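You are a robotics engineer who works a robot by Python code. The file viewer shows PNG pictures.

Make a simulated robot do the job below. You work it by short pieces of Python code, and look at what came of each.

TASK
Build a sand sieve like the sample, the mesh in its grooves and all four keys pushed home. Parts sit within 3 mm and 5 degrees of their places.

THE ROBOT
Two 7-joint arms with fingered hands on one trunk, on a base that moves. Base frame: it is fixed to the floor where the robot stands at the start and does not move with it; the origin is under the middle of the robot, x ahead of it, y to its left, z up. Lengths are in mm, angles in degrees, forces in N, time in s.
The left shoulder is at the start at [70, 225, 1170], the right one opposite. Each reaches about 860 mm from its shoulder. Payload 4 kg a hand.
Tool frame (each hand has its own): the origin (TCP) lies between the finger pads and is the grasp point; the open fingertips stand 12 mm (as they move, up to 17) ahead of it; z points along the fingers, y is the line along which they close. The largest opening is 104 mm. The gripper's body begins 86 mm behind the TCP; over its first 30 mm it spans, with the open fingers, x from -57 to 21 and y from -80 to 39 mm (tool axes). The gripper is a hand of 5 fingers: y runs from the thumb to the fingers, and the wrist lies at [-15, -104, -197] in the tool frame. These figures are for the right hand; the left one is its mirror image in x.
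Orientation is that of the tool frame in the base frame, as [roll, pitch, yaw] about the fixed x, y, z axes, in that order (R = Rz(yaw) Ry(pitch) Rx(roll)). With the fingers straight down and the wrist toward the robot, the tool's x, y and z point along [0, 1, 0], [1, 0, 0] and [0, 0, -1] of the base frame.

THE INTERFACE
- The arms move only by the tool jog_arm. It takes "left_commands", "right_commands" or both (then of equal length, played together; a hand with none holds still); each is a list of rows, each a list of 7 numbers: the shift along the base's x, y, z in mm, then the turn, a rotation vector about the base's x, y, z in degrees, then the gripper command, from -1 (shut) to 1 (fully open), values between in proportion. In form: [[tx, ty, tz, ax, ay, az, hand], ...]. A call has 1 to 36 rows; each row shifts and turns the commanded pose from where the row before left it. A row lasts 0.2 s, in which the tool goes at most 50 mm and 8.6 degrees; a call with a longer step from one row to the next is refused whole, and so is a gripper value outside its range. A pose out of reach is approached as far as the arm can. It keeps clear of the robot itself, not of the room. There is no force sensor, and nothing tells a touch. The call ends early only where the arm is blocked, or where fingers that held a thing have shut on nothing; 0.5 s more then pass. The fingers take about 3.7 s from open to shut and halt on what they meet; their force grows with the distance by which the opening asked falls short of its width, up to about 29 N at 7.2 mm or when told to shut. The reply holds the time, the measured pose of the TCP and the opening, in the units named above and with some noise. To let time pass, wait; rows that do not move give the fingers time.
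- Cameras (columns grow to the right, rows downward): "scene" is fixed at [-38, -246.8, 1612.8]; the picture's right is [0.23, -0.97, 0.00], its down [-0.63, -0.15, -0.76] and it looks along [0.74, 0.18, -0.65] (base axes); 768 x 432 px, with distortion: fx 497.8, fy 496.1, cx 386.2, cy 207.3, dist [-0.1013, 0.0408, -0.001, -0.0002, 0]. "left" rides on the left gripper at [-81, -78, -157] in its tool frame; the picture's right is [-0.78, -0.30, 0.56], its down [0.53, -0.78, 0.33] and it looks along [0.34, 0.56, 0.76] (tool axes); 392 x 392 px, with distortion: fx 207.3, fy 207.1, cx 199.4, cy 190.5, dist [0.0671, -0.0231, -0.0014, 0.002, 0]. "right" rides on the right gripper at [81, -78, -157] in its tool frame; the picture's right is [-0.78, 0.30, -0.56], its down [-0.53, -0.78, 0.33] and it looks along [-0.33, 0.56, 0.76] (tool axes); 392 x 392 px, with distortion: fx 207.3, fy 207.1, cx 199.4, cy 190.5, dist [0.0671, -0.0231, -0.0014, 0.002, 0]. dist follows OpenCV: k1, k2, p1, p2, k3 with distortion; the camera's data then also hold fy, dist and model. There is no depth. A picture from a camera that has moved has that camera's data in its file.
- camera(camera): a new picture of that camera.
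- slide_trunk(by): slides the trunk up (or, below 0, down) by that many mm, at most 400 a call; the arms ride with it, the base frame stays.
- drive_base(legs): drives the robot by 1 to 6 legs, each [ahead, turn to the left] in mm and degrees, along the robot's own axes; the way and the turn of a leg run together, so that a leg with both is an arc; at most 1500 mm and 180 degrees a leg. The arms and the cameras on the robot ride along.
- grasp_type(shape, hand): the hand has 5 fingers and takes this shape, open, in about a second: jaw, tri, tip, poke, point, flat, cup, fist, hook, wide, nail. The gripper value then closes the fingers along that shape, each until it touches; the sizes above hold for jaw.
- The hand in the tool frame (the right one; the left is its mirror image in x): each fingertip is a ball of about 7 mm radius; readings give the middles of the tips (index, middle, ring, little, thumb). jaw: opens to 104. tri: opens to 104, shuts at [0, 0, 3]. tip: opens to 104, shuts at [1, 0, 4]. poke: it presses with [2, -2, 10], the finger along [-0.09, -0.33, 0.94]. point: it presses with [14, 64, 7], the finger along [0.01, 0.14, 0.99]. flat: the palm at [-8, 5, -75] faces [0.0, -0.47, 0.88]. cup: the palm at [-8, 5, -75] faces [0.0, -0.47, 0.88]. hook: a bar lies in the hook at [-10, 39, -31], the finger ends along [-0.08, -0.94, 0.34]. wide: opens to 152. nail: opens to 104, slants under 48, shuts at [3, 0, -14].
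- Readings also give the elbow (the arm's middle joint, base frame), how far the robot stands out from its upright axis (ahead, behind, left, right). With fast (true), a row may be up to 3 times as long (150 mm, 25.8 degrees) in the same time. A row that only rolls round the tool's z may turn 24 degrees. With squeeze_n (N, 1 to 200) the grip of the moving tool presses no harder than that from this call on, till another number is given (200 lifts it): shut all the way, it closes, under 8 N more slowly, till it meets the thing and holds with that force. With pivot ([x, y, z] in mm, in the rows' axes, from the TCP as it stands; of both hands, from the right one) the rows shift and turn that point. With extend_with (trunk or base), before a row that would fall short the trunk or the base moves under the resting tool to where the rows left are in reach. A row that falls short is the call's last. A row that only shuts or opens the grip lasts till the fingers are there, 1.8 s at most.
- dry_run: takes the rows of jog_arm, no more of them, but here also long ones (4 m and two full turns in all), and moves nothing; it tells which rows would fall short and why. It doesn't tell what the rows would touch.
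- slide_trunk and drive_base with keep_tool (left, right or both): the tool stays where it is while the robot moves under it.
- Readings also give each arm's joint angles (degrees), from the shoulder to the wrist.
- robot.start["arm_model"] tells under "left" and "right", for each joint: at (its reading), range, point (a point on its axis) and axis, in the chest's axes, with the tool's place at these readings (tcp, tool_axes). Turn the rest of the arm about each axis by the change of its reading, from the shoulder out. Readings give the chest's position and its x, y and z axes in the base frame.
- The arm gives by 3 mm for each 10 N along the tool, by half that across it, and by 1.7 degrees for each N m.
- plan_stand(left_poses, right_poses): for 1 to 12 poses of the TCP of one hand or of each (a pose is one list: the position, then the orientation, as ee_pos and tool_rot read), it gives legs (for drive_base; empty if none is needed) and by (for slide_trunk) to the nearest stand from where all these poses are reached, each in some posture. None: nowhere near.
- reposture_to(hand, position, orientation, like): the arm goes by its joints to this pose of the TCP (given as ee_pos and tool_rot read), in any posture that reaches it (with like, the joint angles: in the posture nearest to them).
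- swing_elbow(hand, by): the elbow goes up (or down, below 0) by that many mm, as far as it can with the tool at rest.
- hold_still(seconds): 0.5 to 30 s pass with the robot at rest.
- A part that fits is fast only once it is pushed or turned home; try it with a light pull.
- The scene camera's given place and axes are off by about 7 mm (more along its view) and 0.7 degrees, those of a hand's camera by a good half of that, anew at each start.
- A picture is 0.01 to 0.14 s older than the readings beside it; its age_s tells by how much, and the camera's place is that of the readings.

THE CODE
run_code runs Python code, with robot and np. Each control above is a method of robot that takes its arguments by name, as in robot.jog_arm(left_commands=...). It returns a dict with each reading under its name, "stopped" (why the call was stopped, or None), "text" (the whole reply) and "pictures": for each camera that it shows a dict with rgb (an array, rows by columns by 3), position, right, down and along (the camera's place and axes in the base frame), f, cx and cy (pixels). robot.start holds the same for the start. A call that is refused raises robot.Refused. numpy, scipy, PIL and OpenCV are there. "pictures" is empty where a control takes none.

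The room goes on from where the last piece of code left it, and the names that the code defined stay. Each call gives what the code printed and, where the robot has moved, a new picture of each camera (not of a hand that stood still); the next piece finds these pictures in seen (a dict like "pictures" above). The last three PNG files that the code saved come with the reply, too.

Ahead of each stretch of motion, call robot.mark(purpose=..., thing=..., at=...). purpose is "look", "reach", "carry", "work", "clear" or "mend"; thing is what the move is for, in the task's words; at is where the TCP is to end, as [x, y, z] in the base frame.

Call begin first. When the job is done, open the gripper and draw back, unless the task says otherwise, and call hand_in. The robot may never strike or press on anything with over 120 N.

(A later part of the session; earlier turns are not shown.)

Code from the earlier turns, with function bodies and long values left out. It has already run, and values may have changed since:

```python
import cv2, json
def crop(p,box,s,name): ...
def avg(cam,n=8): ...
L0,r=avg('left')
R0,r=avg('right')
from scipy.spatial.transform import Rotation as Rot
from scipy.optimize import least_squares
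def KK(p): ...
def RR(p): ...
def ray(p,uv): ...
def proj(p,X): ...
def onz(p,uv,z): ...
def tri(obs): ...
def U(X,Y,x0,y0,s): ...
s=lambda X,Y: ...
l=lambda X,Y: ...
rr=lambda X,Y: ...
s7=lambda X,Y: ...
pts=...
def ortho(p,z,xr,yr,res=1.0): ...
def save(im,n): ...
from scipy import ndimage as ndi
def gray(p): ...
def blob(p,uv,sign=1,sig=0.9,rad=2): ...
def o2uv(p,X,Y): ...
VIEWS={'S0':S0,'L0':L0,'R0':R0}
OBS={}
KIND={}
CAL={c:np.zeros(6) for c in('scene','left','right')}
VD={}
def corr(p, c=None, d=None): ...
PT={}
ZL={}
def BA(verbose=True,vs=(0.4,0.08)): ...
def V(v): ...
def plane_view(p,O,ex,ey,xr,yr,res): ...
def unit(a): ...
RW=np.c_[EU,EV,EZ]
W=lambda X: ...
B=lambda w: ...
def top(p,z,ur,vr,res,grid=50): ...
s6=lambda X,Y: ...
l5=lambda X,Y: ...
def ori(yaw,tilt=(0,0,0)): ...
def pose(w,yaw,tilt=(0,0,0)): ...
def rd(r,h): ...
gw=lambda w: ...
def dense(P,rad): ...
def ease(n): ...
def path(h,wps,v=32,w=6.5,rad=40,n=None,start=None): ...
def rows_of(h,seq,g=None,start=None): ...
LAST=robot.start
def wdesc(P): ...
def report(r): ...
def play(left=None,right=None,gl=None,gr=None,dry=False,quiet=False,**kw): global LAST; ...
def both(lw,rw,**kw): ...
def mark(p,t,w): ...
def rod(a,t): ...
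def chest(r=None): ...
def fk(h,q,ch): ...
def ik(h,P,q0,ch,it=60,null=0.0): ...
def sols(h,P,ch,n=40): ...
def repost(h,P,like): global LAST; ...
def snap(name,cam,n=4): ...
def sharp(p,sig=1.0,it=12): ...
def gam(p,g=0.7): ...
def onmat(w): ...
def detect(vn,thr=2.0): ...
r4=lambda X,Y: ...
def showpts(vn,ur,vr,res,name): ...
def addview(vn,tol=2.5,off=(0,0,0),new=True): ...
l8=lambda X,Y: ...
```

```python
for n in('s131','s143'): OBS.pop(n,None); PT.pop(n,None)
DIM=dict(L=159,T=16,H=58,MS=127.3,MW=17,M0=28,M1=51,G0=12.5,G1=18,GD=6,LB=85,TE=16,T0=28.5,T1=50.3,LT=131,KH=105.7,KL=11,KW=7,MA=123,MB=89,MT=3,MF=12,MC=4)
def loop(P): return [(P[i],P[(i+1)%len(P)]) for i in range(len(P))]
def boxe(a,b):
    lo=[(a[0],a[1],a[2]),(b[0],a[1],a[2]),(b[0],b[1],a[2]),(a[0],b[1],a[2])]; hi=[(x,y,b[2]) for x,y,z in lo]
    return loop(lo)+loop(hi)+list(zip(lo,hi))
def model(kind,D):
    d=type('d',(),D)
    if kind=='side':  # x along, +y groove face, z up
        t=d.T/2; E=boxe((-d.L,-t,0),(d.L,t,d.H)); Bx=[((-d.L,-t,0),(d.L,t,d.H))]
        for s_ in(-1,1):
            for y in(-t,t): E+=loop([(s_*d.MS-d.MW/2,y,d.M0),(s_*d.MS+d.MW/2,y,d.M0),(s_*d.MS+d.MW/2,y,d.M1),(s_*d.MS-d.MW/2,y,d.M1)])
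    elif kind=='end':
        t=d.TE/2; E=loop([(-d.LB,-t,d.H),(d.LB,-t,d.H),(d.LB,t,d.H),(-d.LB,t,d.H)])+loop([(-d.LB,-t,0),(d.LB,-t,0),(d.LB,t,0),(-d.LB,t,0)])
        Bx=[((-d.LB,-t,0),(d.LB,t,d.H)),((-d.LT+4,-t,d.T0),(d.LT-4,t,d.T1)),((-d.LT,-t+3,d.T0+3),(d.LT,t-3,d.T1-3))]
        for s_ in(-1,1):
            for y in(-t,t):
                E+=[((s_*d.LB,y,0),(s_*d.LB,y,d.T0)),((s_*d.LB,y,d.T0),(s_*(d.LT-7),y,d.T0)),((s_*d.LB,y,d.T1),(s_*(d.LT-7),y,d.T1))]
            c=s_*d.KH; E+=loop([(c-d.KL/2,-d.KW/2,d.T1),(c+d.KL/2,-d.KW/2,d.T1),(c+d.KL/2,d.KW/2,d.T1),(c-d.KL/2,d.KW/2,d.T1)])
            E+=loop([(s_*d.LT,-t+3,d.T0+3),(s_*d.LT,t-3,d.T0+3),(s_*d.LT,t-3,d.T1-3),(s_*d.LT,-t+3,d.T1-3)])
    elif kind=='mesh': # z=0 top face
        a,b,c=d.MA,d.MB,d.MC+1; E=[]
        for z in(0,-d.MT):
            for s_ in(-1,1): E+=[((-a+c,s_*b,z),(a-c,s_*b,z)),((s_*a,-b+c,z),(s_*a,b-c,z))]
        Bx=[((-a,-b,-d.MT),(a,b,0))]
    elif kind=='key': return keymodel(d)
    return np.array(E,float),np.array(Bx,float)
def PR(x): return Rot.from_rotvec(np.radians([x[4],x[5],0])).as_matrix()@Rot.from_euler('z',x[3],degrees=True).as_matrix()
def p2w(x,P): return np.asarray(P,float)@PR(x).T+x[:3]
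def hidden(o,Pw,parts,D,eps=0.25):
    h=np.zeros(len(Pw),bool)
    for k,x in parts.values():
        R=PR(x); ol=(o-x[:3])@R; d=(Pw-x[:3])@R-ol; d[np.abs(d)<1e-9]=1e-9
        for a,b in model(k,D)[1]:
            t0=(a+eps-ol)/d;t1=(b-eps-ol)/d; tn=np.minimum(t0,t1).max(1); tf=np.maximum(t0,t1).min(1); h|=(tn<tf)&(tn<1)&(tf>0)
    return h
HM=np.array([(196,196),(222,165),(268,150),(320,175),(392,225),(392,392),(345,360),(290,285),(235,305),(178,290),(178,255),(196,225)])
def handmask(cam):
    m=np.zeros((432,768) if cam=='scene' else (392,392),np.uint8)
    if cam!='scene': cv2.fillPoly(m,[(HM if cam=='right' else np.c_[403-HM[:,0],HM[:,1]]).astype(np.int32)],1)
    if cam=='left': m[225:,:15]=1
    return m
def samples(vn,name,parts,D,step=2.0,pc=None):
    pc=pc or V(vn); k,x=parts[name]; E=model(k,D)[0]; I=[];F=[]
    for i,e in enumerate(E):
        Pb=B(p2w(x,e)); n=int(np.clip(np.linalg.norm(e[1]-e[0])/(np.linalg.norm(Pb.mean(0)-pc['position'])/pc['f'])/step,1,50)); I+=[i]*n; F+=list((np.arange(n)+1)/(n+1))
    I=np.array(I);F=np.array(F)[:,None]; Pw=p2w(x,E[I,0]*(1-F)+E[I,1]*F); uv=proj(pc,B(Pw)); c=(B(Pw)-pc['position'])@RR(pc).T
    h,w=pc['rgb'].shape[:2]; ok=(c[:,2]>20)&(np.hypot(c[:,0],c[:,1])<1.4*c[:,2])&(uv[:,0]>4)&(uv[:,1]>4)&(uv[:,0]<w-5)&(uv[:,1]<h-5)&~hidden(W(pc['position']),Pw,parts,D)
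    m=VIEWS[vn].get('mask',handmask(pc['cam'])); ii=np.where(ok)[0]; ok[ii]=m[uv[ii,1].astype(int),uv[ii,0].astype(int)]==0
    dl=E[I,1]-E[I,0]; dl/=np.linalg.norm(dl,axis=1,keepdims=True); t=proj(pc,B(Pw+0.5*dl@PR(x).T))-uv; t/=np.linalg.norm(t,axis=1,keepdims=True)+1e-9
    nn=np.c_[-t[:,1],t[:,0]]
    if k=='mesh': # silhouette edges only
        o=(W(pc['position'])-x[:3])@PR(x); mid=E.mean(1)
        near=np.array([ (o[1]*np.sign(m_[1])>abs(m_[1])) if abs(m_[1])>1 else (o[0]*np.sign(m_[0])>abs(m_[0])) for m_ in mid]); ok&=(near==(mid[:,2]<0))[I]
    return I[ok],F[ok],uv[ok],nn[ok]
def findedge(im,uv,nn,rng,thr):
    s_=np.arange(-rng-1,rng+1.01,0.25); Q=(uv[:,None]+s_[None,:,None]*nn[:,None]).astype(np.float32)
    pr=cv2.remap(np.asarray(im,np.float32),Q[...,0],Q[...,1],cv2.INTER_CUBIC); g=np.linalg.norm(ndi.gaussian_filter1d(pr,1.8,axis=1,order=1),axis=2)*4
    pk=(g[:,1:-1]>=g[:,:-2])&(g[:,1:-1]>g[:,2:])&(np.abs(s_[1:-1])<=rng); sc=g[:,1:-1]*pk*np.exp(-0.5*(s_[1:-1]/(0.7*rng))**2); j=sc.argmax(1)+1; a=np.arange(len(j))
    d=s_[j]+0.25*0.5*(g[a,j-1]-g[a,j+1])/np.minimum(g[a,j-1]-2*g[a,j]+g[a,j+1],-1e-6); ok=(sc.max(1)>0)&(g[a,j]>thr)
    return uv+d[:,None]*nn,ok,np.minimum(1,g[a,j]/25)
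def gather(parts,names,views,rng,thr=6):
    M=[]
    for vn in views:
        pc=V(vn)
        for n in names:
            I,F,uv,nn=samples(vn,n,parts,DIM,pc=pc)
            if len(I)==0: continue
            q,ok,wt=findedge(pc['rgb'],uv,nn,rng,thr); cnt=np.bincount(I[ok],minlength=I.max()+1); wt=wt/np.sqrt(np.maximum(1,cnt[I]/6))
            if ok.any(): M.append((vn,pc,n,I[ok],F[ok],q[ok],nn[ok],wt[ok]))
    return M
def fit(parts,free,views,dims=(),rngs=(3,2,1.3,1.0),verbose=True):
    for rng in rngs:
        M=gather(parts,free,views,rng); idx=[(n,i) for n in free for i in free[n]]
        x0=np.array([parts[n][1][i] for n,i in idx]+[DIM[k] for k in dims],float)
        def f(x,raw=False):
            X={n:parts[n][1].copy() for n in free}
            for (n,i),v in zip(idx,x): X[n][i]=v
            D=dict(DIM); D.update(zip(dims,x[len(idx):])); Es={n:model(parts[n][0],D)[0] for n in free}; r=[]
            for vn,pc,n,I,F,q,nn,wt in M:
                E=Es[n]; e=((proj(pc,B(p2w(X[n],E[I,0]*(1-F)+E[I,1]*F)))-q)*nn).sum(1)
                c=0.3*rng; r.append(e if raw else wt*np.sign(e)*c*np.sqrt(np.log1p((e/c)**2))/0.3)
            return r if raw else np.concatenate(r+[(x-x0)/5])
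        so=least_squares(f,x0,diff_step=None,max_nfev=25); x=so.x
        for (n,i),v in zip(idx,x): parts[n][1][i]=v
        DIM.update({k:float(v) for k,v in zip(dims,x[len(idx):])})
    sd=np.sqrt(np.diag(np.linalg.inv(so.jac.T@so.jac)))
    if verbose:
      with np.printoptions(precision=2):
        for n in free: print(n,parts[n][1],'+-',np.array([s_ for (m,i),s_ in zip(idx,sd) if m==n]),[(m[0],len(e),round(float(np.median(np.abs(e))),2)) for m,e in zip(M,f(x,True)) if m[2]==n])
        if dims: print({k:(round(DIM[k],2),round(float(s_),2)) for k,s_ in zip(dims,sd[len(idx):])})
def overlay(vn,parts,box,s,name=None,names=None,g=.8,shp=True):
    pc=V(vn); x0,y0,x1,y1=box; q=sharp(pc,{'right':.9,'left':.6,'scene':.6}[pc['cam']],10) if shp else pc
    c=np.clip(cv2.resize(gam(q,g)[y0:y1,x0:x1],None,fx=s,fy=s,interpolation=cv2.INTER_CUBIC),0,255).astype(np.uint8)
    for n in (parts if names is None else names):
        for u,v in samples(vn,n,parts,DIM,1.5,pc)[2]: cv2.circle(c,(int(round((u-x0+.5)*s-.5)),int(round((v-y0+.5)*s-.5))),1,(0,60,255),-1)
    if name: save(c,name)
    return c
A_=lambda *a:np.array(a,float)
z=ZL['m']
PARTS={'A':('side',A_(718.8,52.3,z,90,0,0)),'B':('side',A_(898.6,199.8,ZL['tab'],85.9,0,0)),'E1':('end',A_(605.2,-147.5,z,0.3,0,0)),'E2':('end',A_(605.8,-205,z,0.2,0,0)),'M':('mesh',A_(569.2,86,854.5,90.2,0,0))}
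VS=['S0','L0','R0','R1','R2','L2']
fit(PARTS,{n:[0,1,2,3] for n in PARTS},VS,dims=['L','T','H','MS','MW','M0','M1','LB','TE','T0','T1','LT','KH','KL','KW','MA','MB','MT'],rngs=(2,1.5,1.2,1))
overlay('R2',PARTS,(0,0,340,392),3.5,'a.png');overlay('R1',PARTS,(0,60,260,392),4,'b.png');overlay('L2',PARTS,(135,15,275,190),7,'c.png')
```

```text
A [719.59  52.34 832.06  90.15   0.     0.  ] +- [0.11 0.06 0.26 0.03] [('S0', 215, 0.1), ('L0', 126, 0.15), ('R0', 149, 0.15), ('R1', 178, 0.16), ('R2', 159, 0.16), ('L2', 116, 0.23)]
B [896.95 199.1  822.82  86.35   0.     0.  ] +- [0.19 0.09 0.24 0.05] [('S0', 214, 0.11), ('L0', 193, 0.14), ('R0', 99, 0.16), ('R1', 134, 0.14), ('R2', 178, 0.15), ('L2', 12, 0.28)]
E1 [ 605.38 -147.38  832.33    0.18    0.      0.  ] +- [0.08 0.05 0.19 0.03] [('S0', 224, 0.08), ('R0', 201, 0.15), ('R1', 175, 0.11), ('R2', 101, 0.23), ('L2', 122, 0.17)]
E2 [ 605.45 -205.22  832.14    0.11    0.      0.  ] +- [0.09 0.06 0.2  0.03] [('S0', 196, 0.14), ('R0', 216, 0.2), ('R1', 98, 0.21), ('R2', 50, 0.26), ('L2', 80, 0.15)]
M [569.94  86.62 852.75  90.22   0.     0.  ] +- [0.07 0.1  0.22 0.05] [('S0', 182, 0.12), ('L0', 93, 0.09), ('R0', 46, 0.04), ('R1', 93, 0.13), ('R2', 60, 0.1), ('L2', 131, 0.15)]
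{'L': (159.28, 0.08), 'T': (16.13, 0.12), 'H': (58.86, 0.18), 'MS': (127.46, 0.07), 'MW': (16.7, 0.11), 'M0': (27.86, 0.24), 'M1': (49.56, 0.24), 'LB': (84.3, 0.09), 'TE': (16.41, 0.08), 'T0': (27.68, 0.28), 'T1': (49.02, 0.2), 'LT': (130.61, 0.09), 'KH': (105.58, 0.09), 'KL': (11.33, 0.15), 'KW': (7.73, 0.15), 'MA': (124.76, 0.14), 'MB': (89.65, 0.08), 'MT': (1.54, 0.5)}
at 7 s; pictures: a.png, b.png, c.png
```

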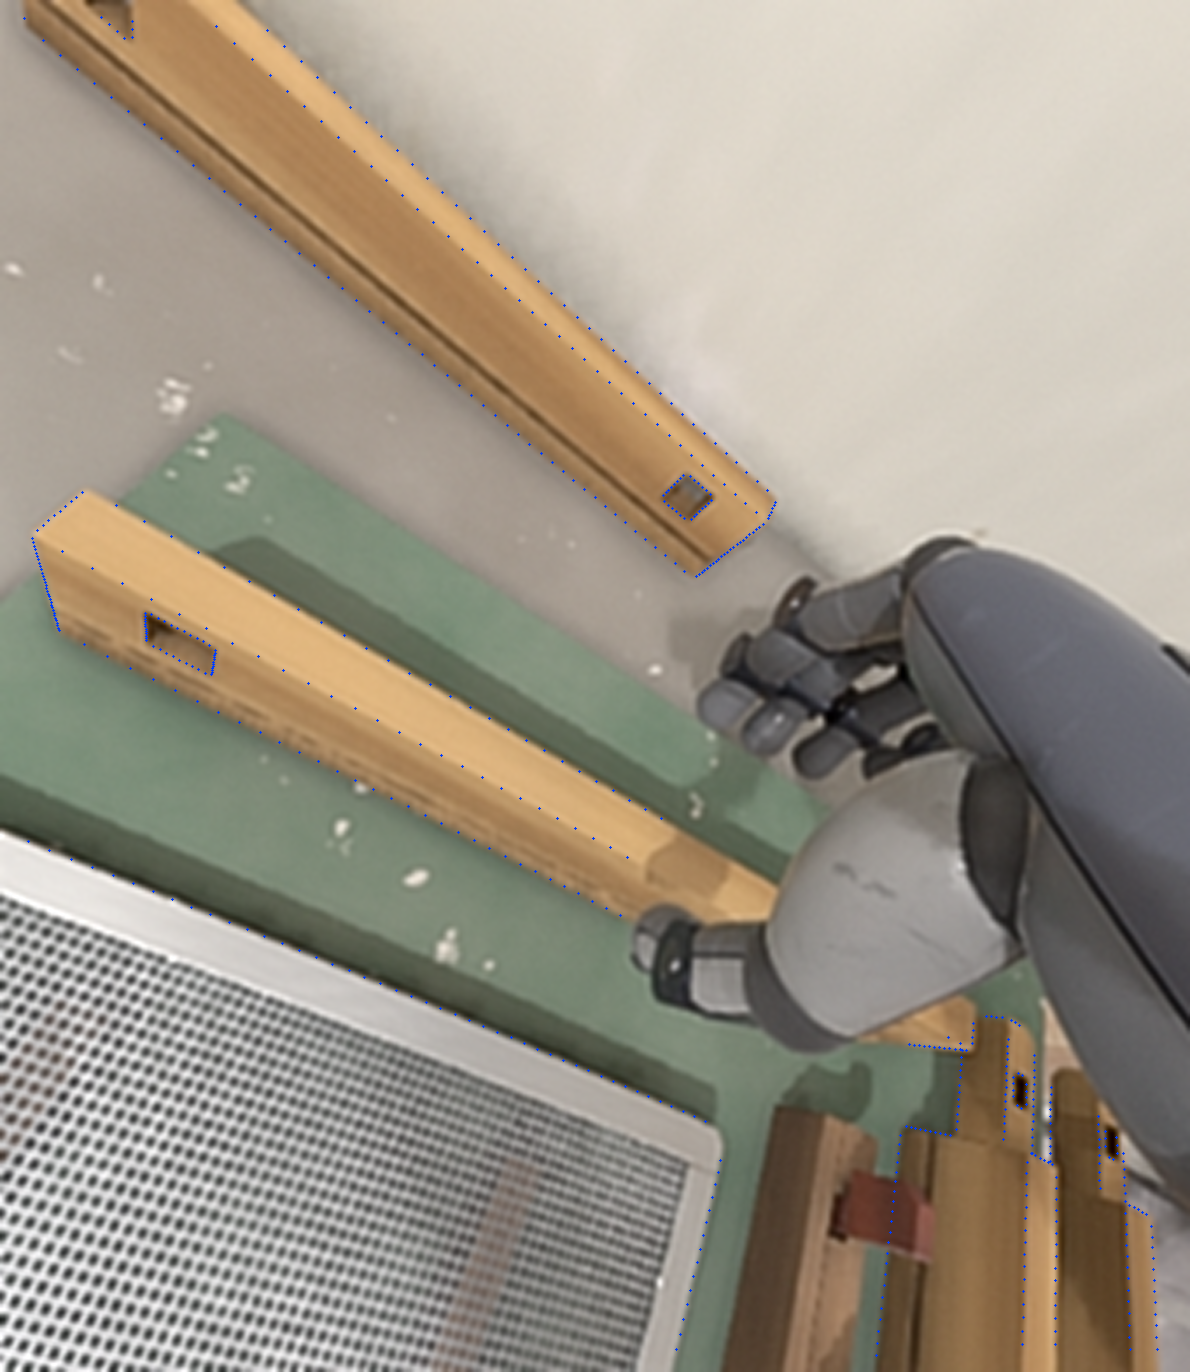

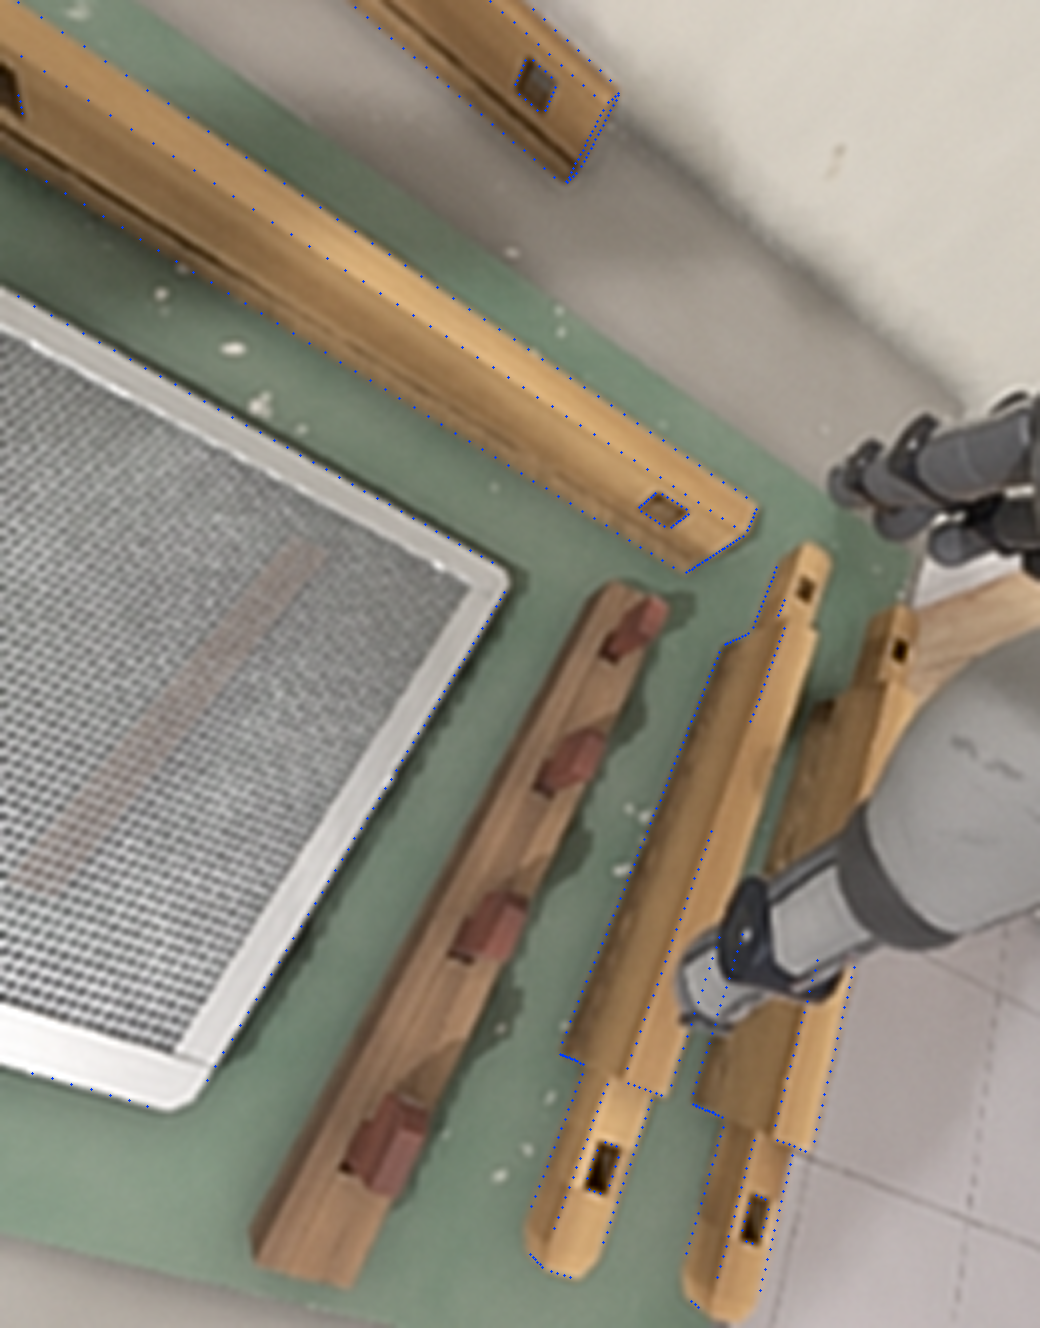

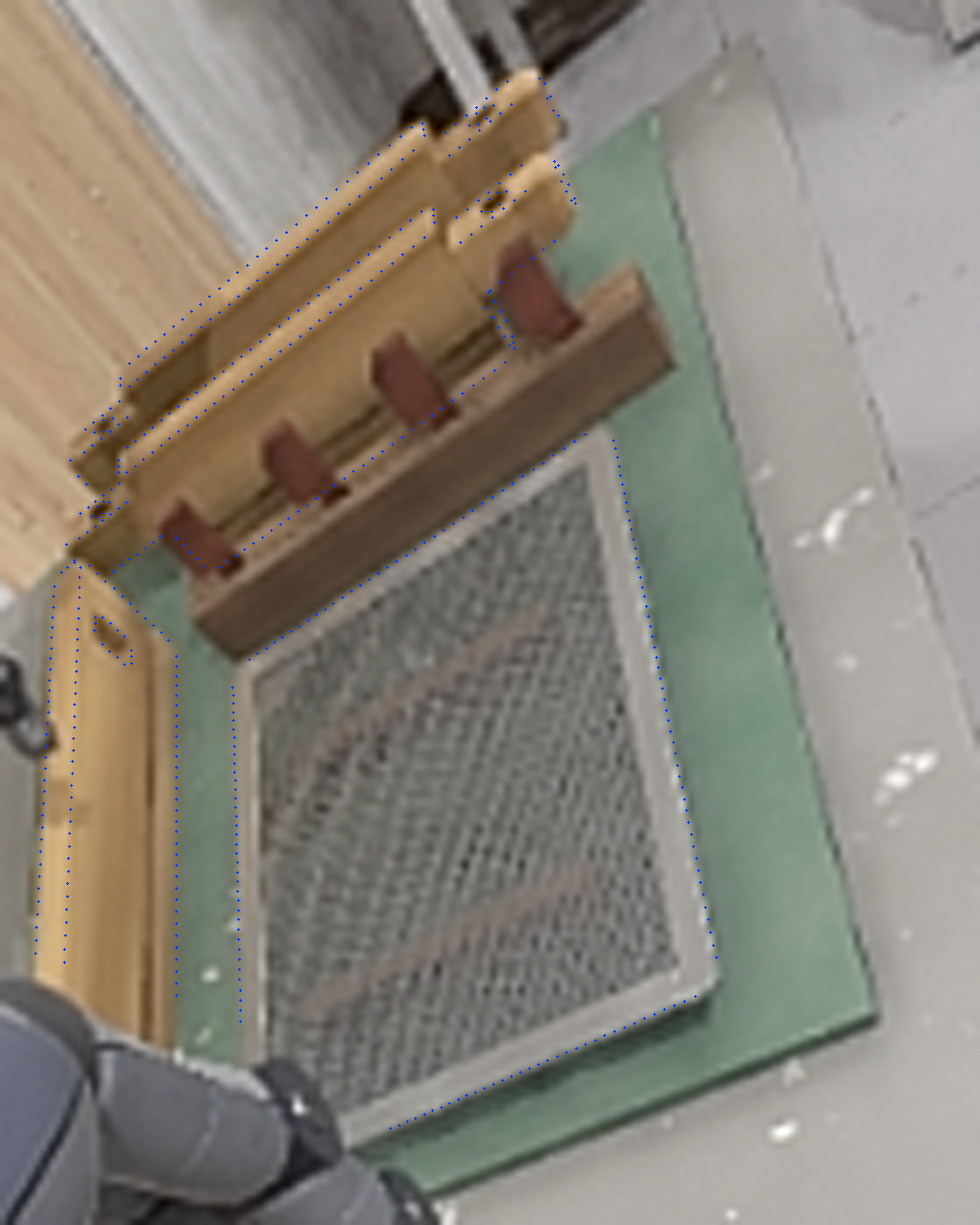

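```python
def faceprof(vn,n,xr,y,zr=(-4,30)):
    x=PARTS[n][1]; R=PR(x); im=plane_view(V(vn),B(p2w(x,[0,y,0])),B(R[:,0]),B(R[:,2]),xr,zr,0.25).mean((1,2)); zs=np.arange(zr[1],zr[0],-.25); g=np.gradient(im)
    m=(zs>6)&(zs<26); return zs,im,(zs[m][g[m].argmin()],zs[m][im[m].argmin()],zs[m][g[m].argmax()])
for a in [('R2','B',(-100,100),8),('S0','B',(-100,100),8),('S0','A',(-100,100),8),('L2','A',(-100,60),8),('R1','B',(-150,0),8),('R2','E1',(5,30),8),('R2','E1',(68,82),8)]: print(a,faceprof(*a)[2])
print('mat',W(onz(V('L2'),l8(1003,1158),832)),W(onz(V('L2'),l8(480,1357),832)),W(onz(V('R2'),U(222,412,0,0,3.5),832)),W(onz(V('L0'),pts['matNL'][1][1],832)))
print('holder',W(onz(V('L2'),l8(775,418),832)),W(onz(V('R2'),U(283,325,190,280,9),832)),tri([(V('L2'),l8(722,303)),(V('R1'),U(265,897,55,270,8))])[0]@RW,tri([(V('R2'),U(413,346,190,280,9)),(V('R1'),U(385,315,110,170,9))])[0]@RW)
r=play(left=[pose((497,221,950),-90),pose((497,221,876),-90),pose((645,221,876),-90),pose((450,200,920),-45),pose((302,140,920),0),pose((302,140,880),0),pose((478,140,880),0)],
 right=[pose((605,-205,950),-90),pose((605,-205,876),-90),pose((465,70,876),0),pose((420,0,920),45),pose((450,-41,920),90),pose((450,-41,880),90),pose((626,-41,880),90)],dry=True)
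for w,y,t in [((605,-205,876),-90,0),((605,-147,876),-90,0),((720,237,905),0,(25,0,0)),((720,237,905),0,(15,0,0)),((500,-86,900),-90,0),((720,129,876),0,0)]:
    q,e,_=ik('right',pose(w,y,t or (0,0,0)),LAST['right_joint angles'],chest(),it=100,null=.3); print(w,y,t,q.round(),round(e,1))
```

```text
('R2', 'B', (-100, 100), 8) (np.float64(18.25), np.float64(16.0), np.float64(14.0))
('S0', 'B', (-100, 100), 8) (np.float64(19.0), np.float64(16.25), np.float64(13.5))
('S0', 'A', (-100, 100), 8) (np.float64(18.75), np.float64(16.0), np.float64(13.5))
('L2', 'A', (-100, 60), 8) (np.float64(18.5), np.float64(15.75), np.float64(12.75))
('R1', 'B', (-150, 0), 8) (np.float64(18.5), np.float64(16.0), np.float64(13.75))
('R2', 'E1', (5, 30), 8) (np.float64(18.75), np.float64(16.75), np.float64(14.5))
('R2', 'E1', (68, 82), 8) (np.float64(18.75), np.float64(16.5), np.float64(14.5))
mat [443.8 227.6 832. ] [600.4 224.5 832. ] [802.1 226.1 832. ] [445.7 225.5 832. ]
holder [457.6 -72.  832. ] [675.7 -71.9 832. ] [458.7 -99.  858.4] [676.  -71.1 860.9]
7 left hand would fall short: row 5, 6 (row 5: joint 4 at its end (1 is at the shoulder); short by 61.0 mm and 17.0 degrees; another posture of the arm reaches the last pose; with extend_with the robot looks for a place from which the rows are in reach)
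left fingertips at the last pose, as now bent (base frame): [[524.0, 45.0, 877.0], [527.0, 62.0, 877.0], [531.0, 77.0, 881.0], [535.0, 92.0, 893.0], [461.0, 62.0, 878.0]]
right fingertips at the last pose, as now bent (base frame): [[610.0, -115.0, 876.0], [626.0, -118.0, 876.0], [642.0, -119.0, 880.0], [657.0, -120.0, 892.0], [605.0, -179.0, 877.0]]
(605, -205, 876) -90 0 [  91.   36. -109.   83.   73. -103.  148.] 0.0
(605, -147, 876) -90 0 [  92.   27. -112.   79.   79. -103.  151.] 0.0
(720, 237, 905) 0 (25, 0, 0) [ 76.  -9. -74.  34.  47. -48.  67.] 0.0
(720, 237, 905) 0 (15, 0, 0) [ 80. -21. -73.  12.  48. -50.  56.] 0.0
(500, -86, 900) -90 0 [ 106.   19. -123.   99.   97.  -97.  172.] 3.6
(720, 129, 876) 0 0 [ 75.  -2. -76.  43.  38. -67.  60.] 0.0
at 7 s; pictures: scene
```

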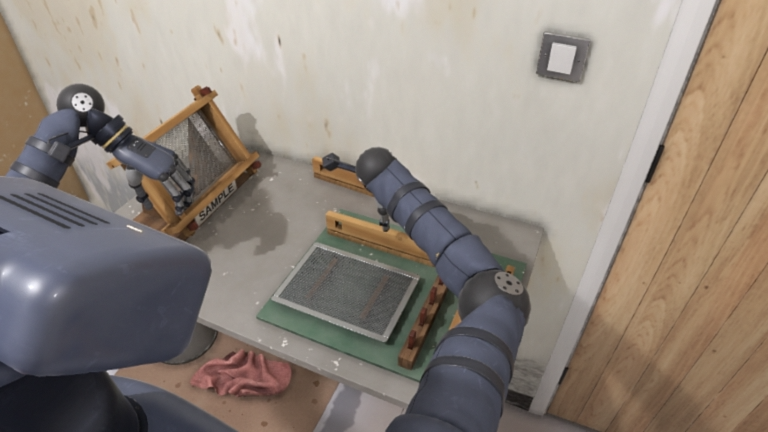

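```python
def tips(h,r=None):
    r=r or LAST; p,R=rd(r,h); return p+R.apply(np.array(r[h+'_fingertips']))
def drawtips(vn,box,s,hands=('left','right'),c=None,rad=7):
    pc=V(vn); x0,y0,x1,y1=box
    if c is None: c=overlay(vn,PARTS,box,s,names=[])
    for h in hands:
        for X in tips(h):
            d=unit(X-pc['position']); a=unit(np.cross(d,[0,0,1.])); b=np.cross(d,a); t=np.linspace(0,6.28,40)[:,None]
            if d@pc['along']<.5: continue
            for u,v in proj(pc,X+rad*(np.cos(t)*a+np.sin(t)*b)): cv2.circle(c,(int(round((u-x0+.5)*s-.5)),int(round((v-y0+.5)*s-.5))),1,(255,0,0),-1)
    return c
print(LAST['right_fingertips'],LAST['left_fingertips'])
save(drawtips('R2',(170,170,270,300),9),'a.png'); save(drawtips('L2',(135,170,235,300),9),'b.png'); save(drawtips('L2',(80,80,160,150),12),'c.png')
```

```text
[[6.0, 31.6, 2.5], [-10.7, 31.4, 4.0], [-27.4, 32.9, 0.0], [-41.4, 34.6, -11.4], [-0.3, -31.6, 3.5]] [[-5.5, 31.6, 4.4], [11.5, 31.9, 3.6], [27.1, 33.0, 0.4], [41.3, 35.3, -11.2], [-0.1, -33.4, 3.1]]
at 7 s; pictures: a.png, b.png, c.png
```

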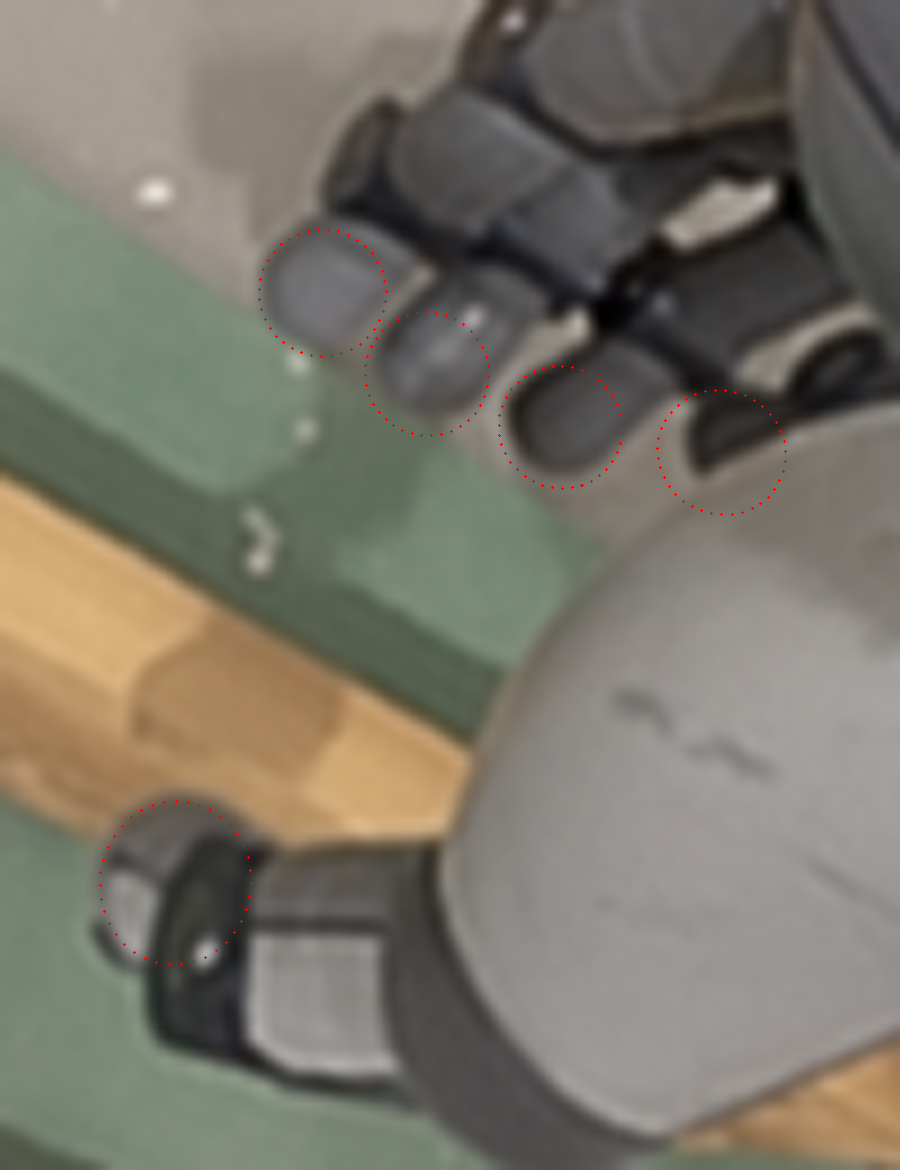

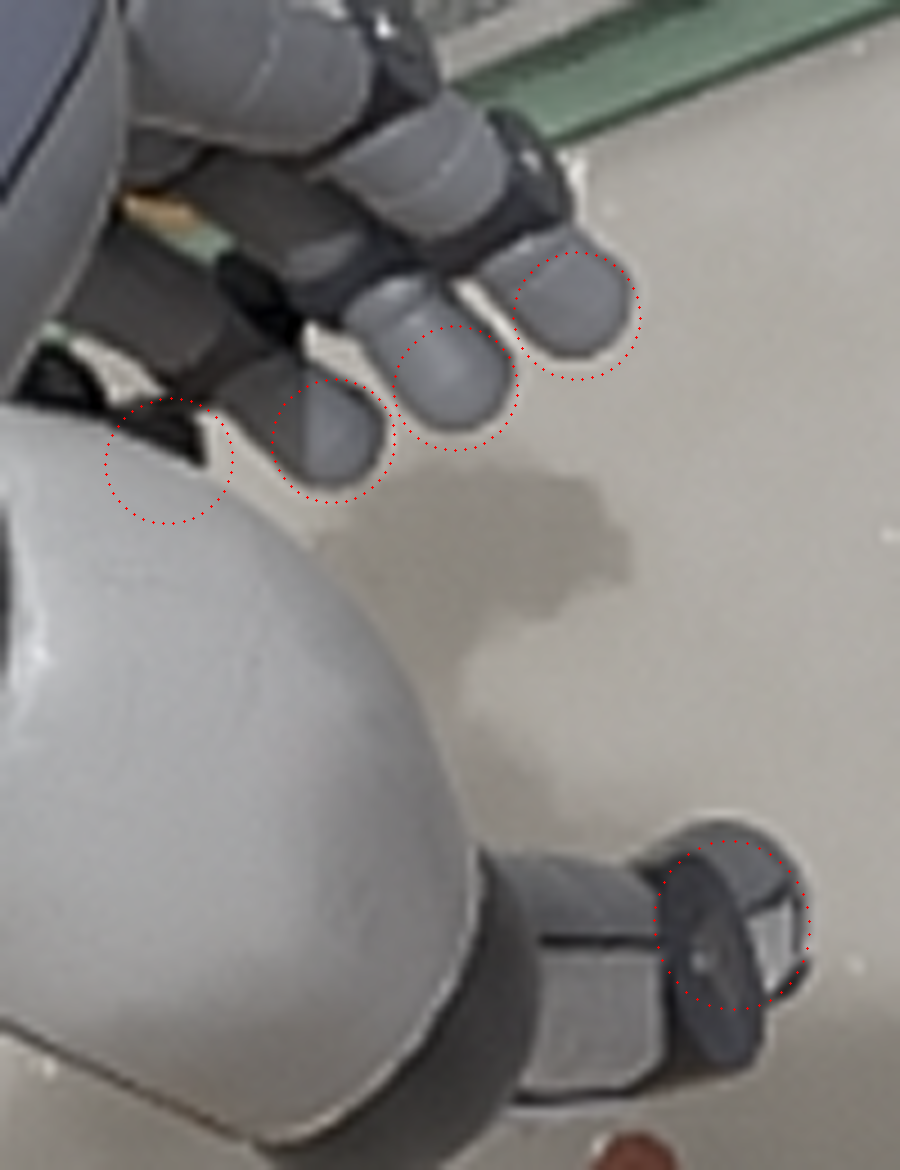

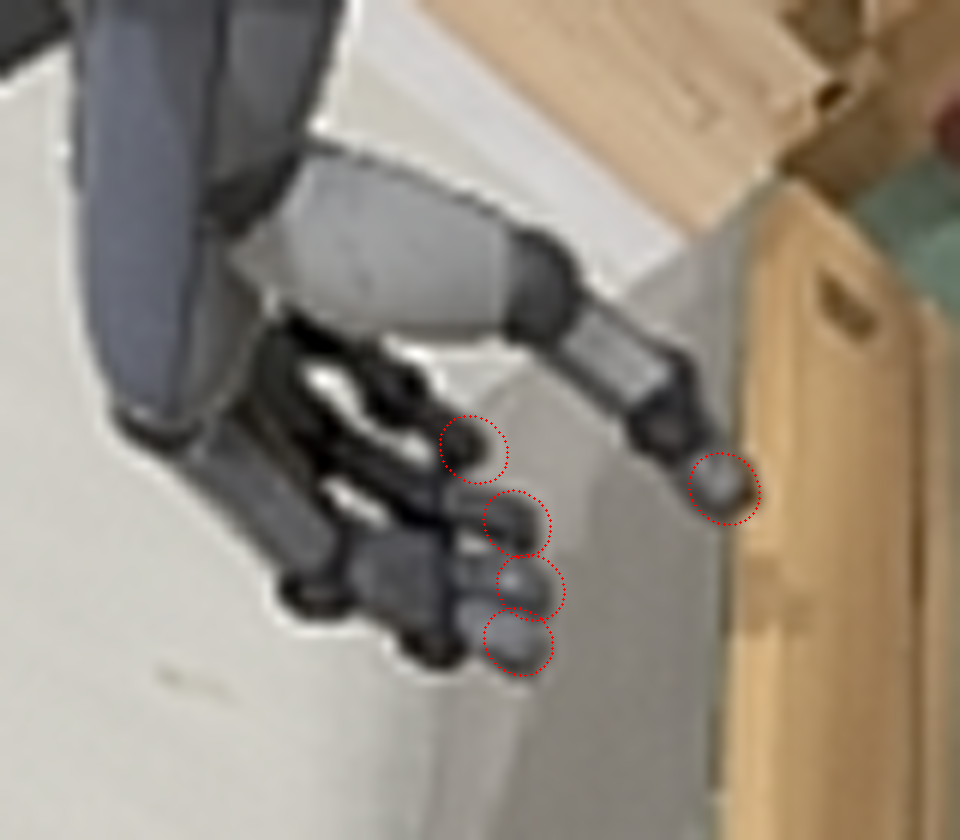

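```python
FIX=[]
for vn,h,o,qs in(('R2','right',(170,170),[(323,288),(434,358),(565,420),None,(172,872)]),('L2','left',(135,170),[(571,295),(452,373),(331,435),None,(727,905)])):
    for X,q in zip(tips(h),qs):
        if q: FIX.append((vn,X,np.array(U(*q,*o,9)),0.8))
def BA(verbose=True,vs=(0.35,0.07)):
    names=[n for n in OBS if len(OBS[n])>1 and any(VIEWS[v]['cam']!='scene' for v in OBS[n])]; kinds=sorted({KIND[n] for n in names if KIND[n]}); hv=[v for v in VIEWS if VIEWS[v]['cam']!='scene' and any(v in OBS[n] for n in names)]
    X0=[PT[n] if n in PT else onz(V(next(iter(OBS[n]))),next(iter(OBS[n].values())),ZL[KIND[n]]) for n in names]
    x0=np.r_[CAL['scene'],CAL['left'],CAL['right'],np.concatenate([VD.get(v,np.zeros(6)) for v in hv]),[ZL[k] for k in kinds],np.ravel(X0)]
    o1=18+6*len(hv); o2=o1+len(kinds)
    per={v:([i for i,n in enumerate(names) if v in OBS[n]]) for v in VIEWS}; per={v:a for v,a in per.items() if a}
    uvs={v:np.array([OBS[names[i]][v] for i in per[v]]) for v in per}
    sg={v:np.array([0.2 if names[i][0]=='s' else 0.6 for i in per[v]])[:,None] for v in per}
    ka,kb=np.array([(i,kinds.index(KIND[n])) for i,n in enumerate(names) if KIND[n]]).T
    owner=np.r_[np.concatenate([np.repeat(per[v],2) for v in per]),ka]
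    def f(x,det=False):
        C={'scene':x[:6],'left':x[6:12],'right':x[12:18]}; X=x[o2:].reshape(-1,3); r=[];D={}
        for v in per:
            d=x[18+6*hv.index(v):24+6*hv.index(v)] if v in hv else None
            e=proj(corr(VIEWS[v],C[VIEWS[v]['cam']],d),X[per[v]])-uvs[v]; D[v]=e
            e=(e/sg[v]); n2=(e**2).sum(1,keepdims=True)+1e-12; e=e*np.sqrt(4*np.log1p(n2/4)/n2); r.append(e.ravel())
        if det: return D
        r+=[(X[ka,2]-x[o1:o2][kb])/0.2,x[:6]/[5,5,8,.5,.5,.5],x[6:12]/[2.7,2.7,4,.3,.3,.3],x[12:18]/[2.7,2.7,4,.3,.3,.3],(x[18:o1].reshape(-1,6)/np.repeat(vs,3)).ravel()]
        r+=[(proj(corr(VIEWS[v],C[VIEWS[v]['cam']]),P)[0]-uv)/s_ for v,P,uv,s_ in FIX]
        return np.concatenate(r)
    def jac(x):
        r0=f(x); J=np.zeros((len(r0),len(x))); h=1e-4
        for i in range(o2): y=x.copy(); y[i]+=h; J[:,i]=(f(y)-r0)/h
        for k in range(3): y=x.copy(); y[o2+k::3]+=h; d=(f(y)-r0)/h; J[np.arange(len(owner)),o2+3*owner+k]=d[:len(owner)]
        return J
    so=least_squares(f,x0,jac=jac,x_scale='jac',max_nfev=25,ftol=1e-5); x=so.x
    CAL.update(scene=x[:6],left=x[6:12],right=x[12:18])
    for i,v in enumerate(hv): VD[v]=x[18+6*i:24+6*i]
    for n,X in zip(names,x[o2:].reshape(-1,3)): PT[n]=X
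    ZL.update(zip(kinds,map(float,x[o1:o2]))); sd=np.sqrt(np.diag(np.linalg.inv(so.jac.T@so.jac)))
    if verbose:
      with np.printoptions(precision=2):
        for i,c in enumerate(CAL): print(c,CAL[c],'+-',sd[6*i:6*i+6])
        print({k:(round(ZL[k],1),round(float(sd[o1+i]),1)) for i,k in enumerate(kinds)})
        for v,e in f(x,True).items(): print(v,len(e),'med',round(np.median(np.linalg.norm(e,axis=1)),2),VD.get(v),[names[per[v][i]] for i in np.where(np.linalg.norm(e,axis=1)>1)[0]])
def recal(verbose=True):
    old=dict(PT); BA(verbose); ns=[n for n in old if n in OBS and len(OBS[n])>2]; a=np.array([W(old[n]) for n in ns]); b=np.array([W(PT[n]) for n in ns])
    Mx=np.linalg.lstsq(np.c_[a[:,:2],np.ones(len(a))],b-a,rcond=None)[0]; print('shift',np.r_[600,100,1]@Mx)
    for n in PARTS: PARTS[n][1][:3]+=np.r_[PARTS[n][1][:2],1]@Mx
recal()
fit(PARTS,{n:[0,1,2,3] for n in PARTS},VS,rngs=(1.5,1.2,1))
a=PARTS['A'][1]
play(right=path('right',[pose((a[0],a[1]+2,a[2]+44),a[3]-90)],v=20),gr=gw(32))
snap('R3','right'); P2={'A':('side',a.copy())}; fit(P2,{'A':[0,1,2,3]},['R3'],rngs=(2,1.5,1))
save(drawtips('R3',(0,100,300,392),4,('right',),overlay('R3',PARTS,(0,100,300,392),4)),'a.png')
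```

```text
scene [ 1.08  0.47 -8.63  0.27 -0.49 -0.4 ] +- [1.56 1.42 1.3  0.07 0.08 0.07]
left [ 0.02 -2.31  2.64  0.38 -0.06 -0.21] +- [0.51 0.54 0.86 0.09 0.1  0.09]
right [-2.38 -3.56  3.14 -0.07 -0.31  0.07] +- [0.54 0.62 0.94 0.13 0.1  0.08]
{'h': (880.8, 1.1), 'm': (830.4, 1.1), 'mesh': (853.7, 2.0), 'mortA': (872.4, 1.7), 'mortB': (861.0, 1.8), 'tab': (821.6, 1.0)}
S0 41 med 0.11 None []
L0 35 med 0.11 [ 0.1   0.04 -0.06  0.03 -0.01  0.03] []
R0 16 med 0.09 [-0.18  0.03  0.   -0.    0.04 -0.01] []
R1 10 med 0.1 [-0.02  0.2   0.12  0.07 -0.02  0.01] []
R2 7 med 0.15 [ 0.27 -0.1  -0.17 -0.05 -0.02 -0.  ] []
L2 15 med 0.13 [-0.16 -0.16  0.09 -0.04  0.04 -0.05] []
S2 14 med 0.08 None []
shift [-0.3 -0.  -0.9]
A [719.04  52.07 831.64  90.08   0.     0.  ] +- [0.08 0.06 0.16 0.03] [('S0', 214, 0.12), ('L0', 126, 0.18), ('R0', 145, 0.17), ('R1', 178, 0.14), ('R2', 160, 0.15), ('L2', 115, 0.24)]
B [896.65 198.65 822.22  86.28   0.     0.  ] +- [0.17 0.07 0.18 0.05] [('S0', 214, 0.11), ('L0', 193, 0.15), ('R0', 99, 0.18), ('R1', 134, 0.18), ('R2', 178, 0.15), ('L2', 12, 0.31)]
E1 [ 604.7  -147.79  831.54    0.14    0.      0.  ] +- [0.06 0.05 0.08 0.03] [('S0', 224, 0.09), ('R0', 199, 0.14), ('R1', 174, 0.1), ('R2', 101, 0.24), ('L2', 121, 0.16)]
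E2 [ 604.73 -205.68  831.34    0.07    0.      0.  ] +- [0.07 0.06 0.09 0.03] [('S0', 197, 0.14), ('R0', 216, 0.2), ('R1', 98, 0.2), ('R2', 50, 0.25), ('L2', 79, 0.12)]
M [569.42  86.45 852.13  90.16   0.     0.  ] +- [0.07 0.09 0.14 0.05] [('S0', 181, 0.1), ('L0', 92, 0.14), ('R0', 46, 0.08), ('R1', 93, 0.18), ('R2', 60, 0.09), ('L2', 131, 0.17)]
t 8.8 stopped: None
  left [ 469.1  409.2 1031.5] -74.9 [0.0, 0.0] err [-0.9 -0.8  1.5] [0.  0.  0.1] w 49.9 q [  61   50  -31   81   99 -104  -57]
  right [720.4  53.8 874.4] 0.0 [0.1, 0.0] err [ 1.3 -0.3 -1.2] [ 0.1  0.  -0.1] w 28.7 q [ 73  12 -76  60  38 -70  61]
A [721.13  52.96 831.04  90.14   0.     0.  ] +- [0.09 0.13 0.26 0.04] [('R3', 167, 0.16)]
at 9 s; pictures: scene, right, a.png
```

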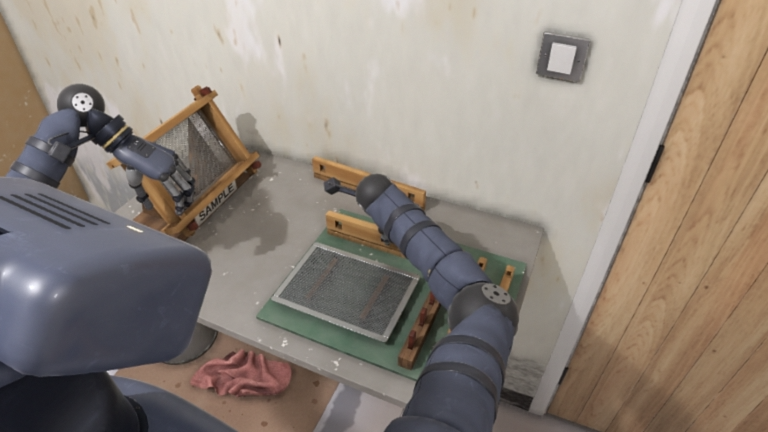

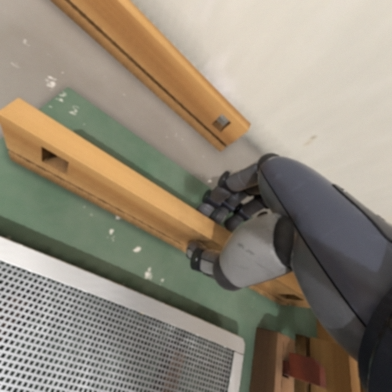

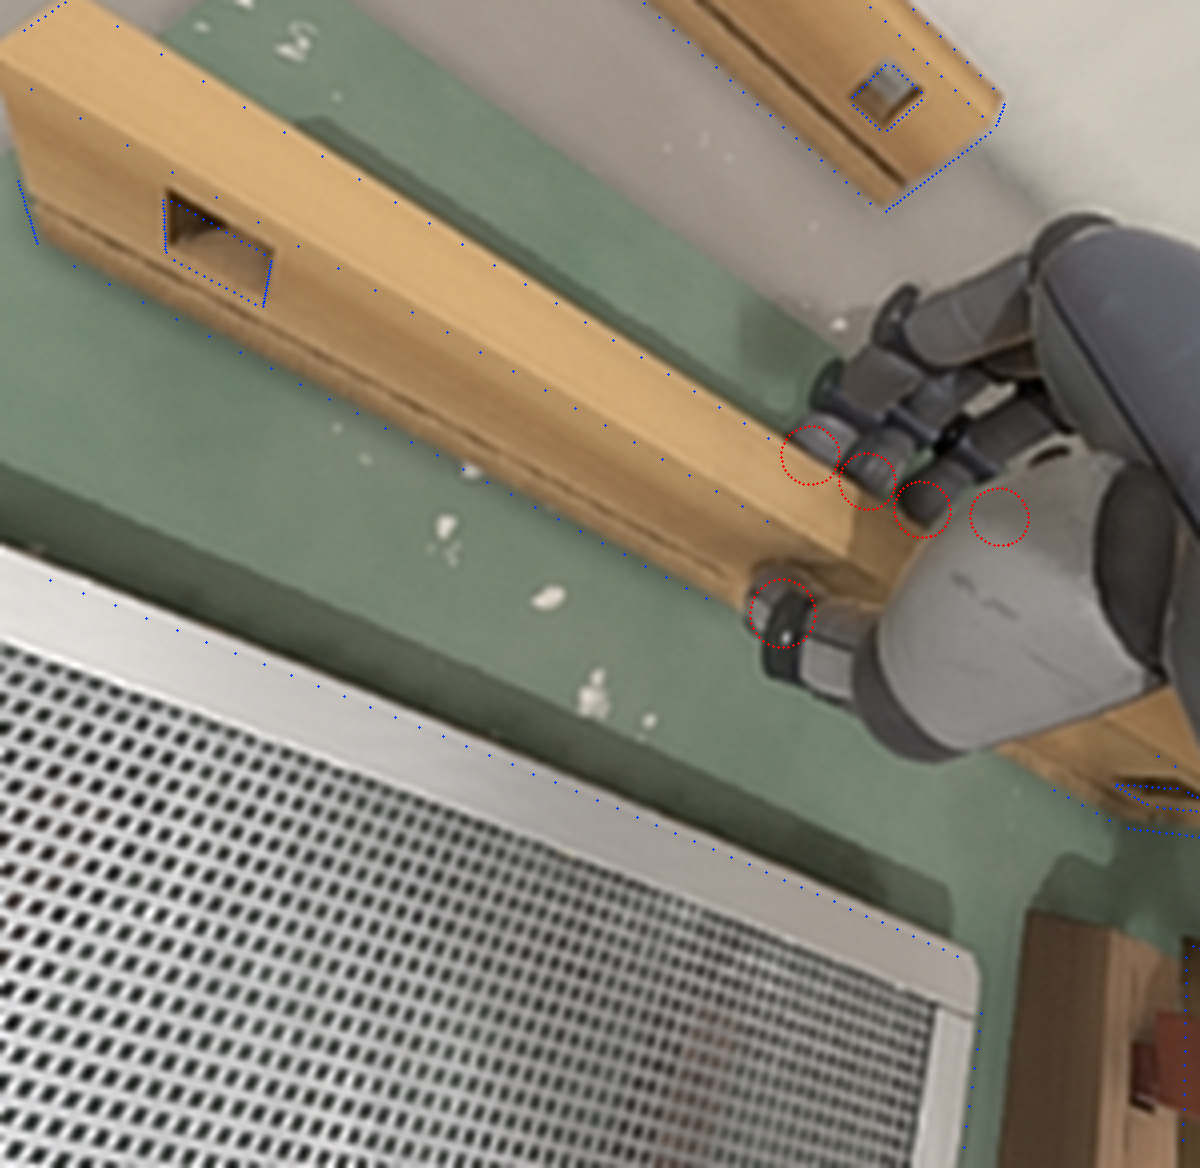

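```python
def mount(p,h,P): 
    return P[1].inv().apply(p['position']-P[0]),np.degrees((P[1].inv()*Rot.from_matrix(RR(p).T)).as_rotvec())
with np.printoptions(precision=2):
    for h,p in(('left',L0),('right',R0)): print(h,*mount(p,h,rd(robot.start,h)))
    for v in('R1','R2','R3','L2'):
        p=VIEWS[v]; h=p['cam']; print(v,*mount(p,h,p['tool'][h]),'| cmd',*mount(p,h,p['cmd'][h]),p['age_s'])
    print(LAST['pictures'].keys())
    for p in(LAST['pictures'].get('right'),seen['right'],robot.camera(camera='right')['pictures']['right']):
        if p: print(*mount(p,'right',rd(LAST,'right')),p['age_s'],np.abs(p['rgb']-VIEWS['R3']['rgb']).mean())
print(LAST['right_fingertips'])
```

```text
left [ -81.93  -78.77 -156.91] [ -38.56  -38.57 -143.66]
right [  81.9  -77.8 -157.8] [-38.68  38.55 143.54]
R1 [  82.53  -79.89 -158.3 ] [-38.78  38.49 143.55] | cmd [  81.19  -78.79 -157.1 ] [-38.7   38.66 143.58] 0.109
R2 [  82.15  -79.73 -158.3 ] [-38.58  38.31 143.59] | cmd [  81.47  -80.07 -157.9 ] [-38.49  38.47 143.62] 0.136
R3 [  83.72  -78.55 -158.35] [-38.68  38.66 143.54] | cmd [  83.28  -77.11 -157.26] [-38.6   38.68 143.66] 0.139
L2 [ -80.93  -78.11 -157.2 ] [ -38.47  -38.51 -143.59] | cmd [ -82.23  -77.65 -158.7 ] [ -38.52  -38.5  -143.69] 0.117
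dict_keys([])
[  83.72  -78.55 -158.35] [-38.68  38.66 143.54] 0.139 14.653055
[  83.72  -78.55 -158.35] [-38.68  38.66 143.54] 0.139 11.123991
[[6.3, 20.1, 3.1], [-11.6, 23.2, 3.8], [-27.5, 23.1, 0.7], [-41.5, 25.9, -11.8], [0.7, -17.6, 2.0]]
at 9 s; pictures: none, as the robot has not moved
```

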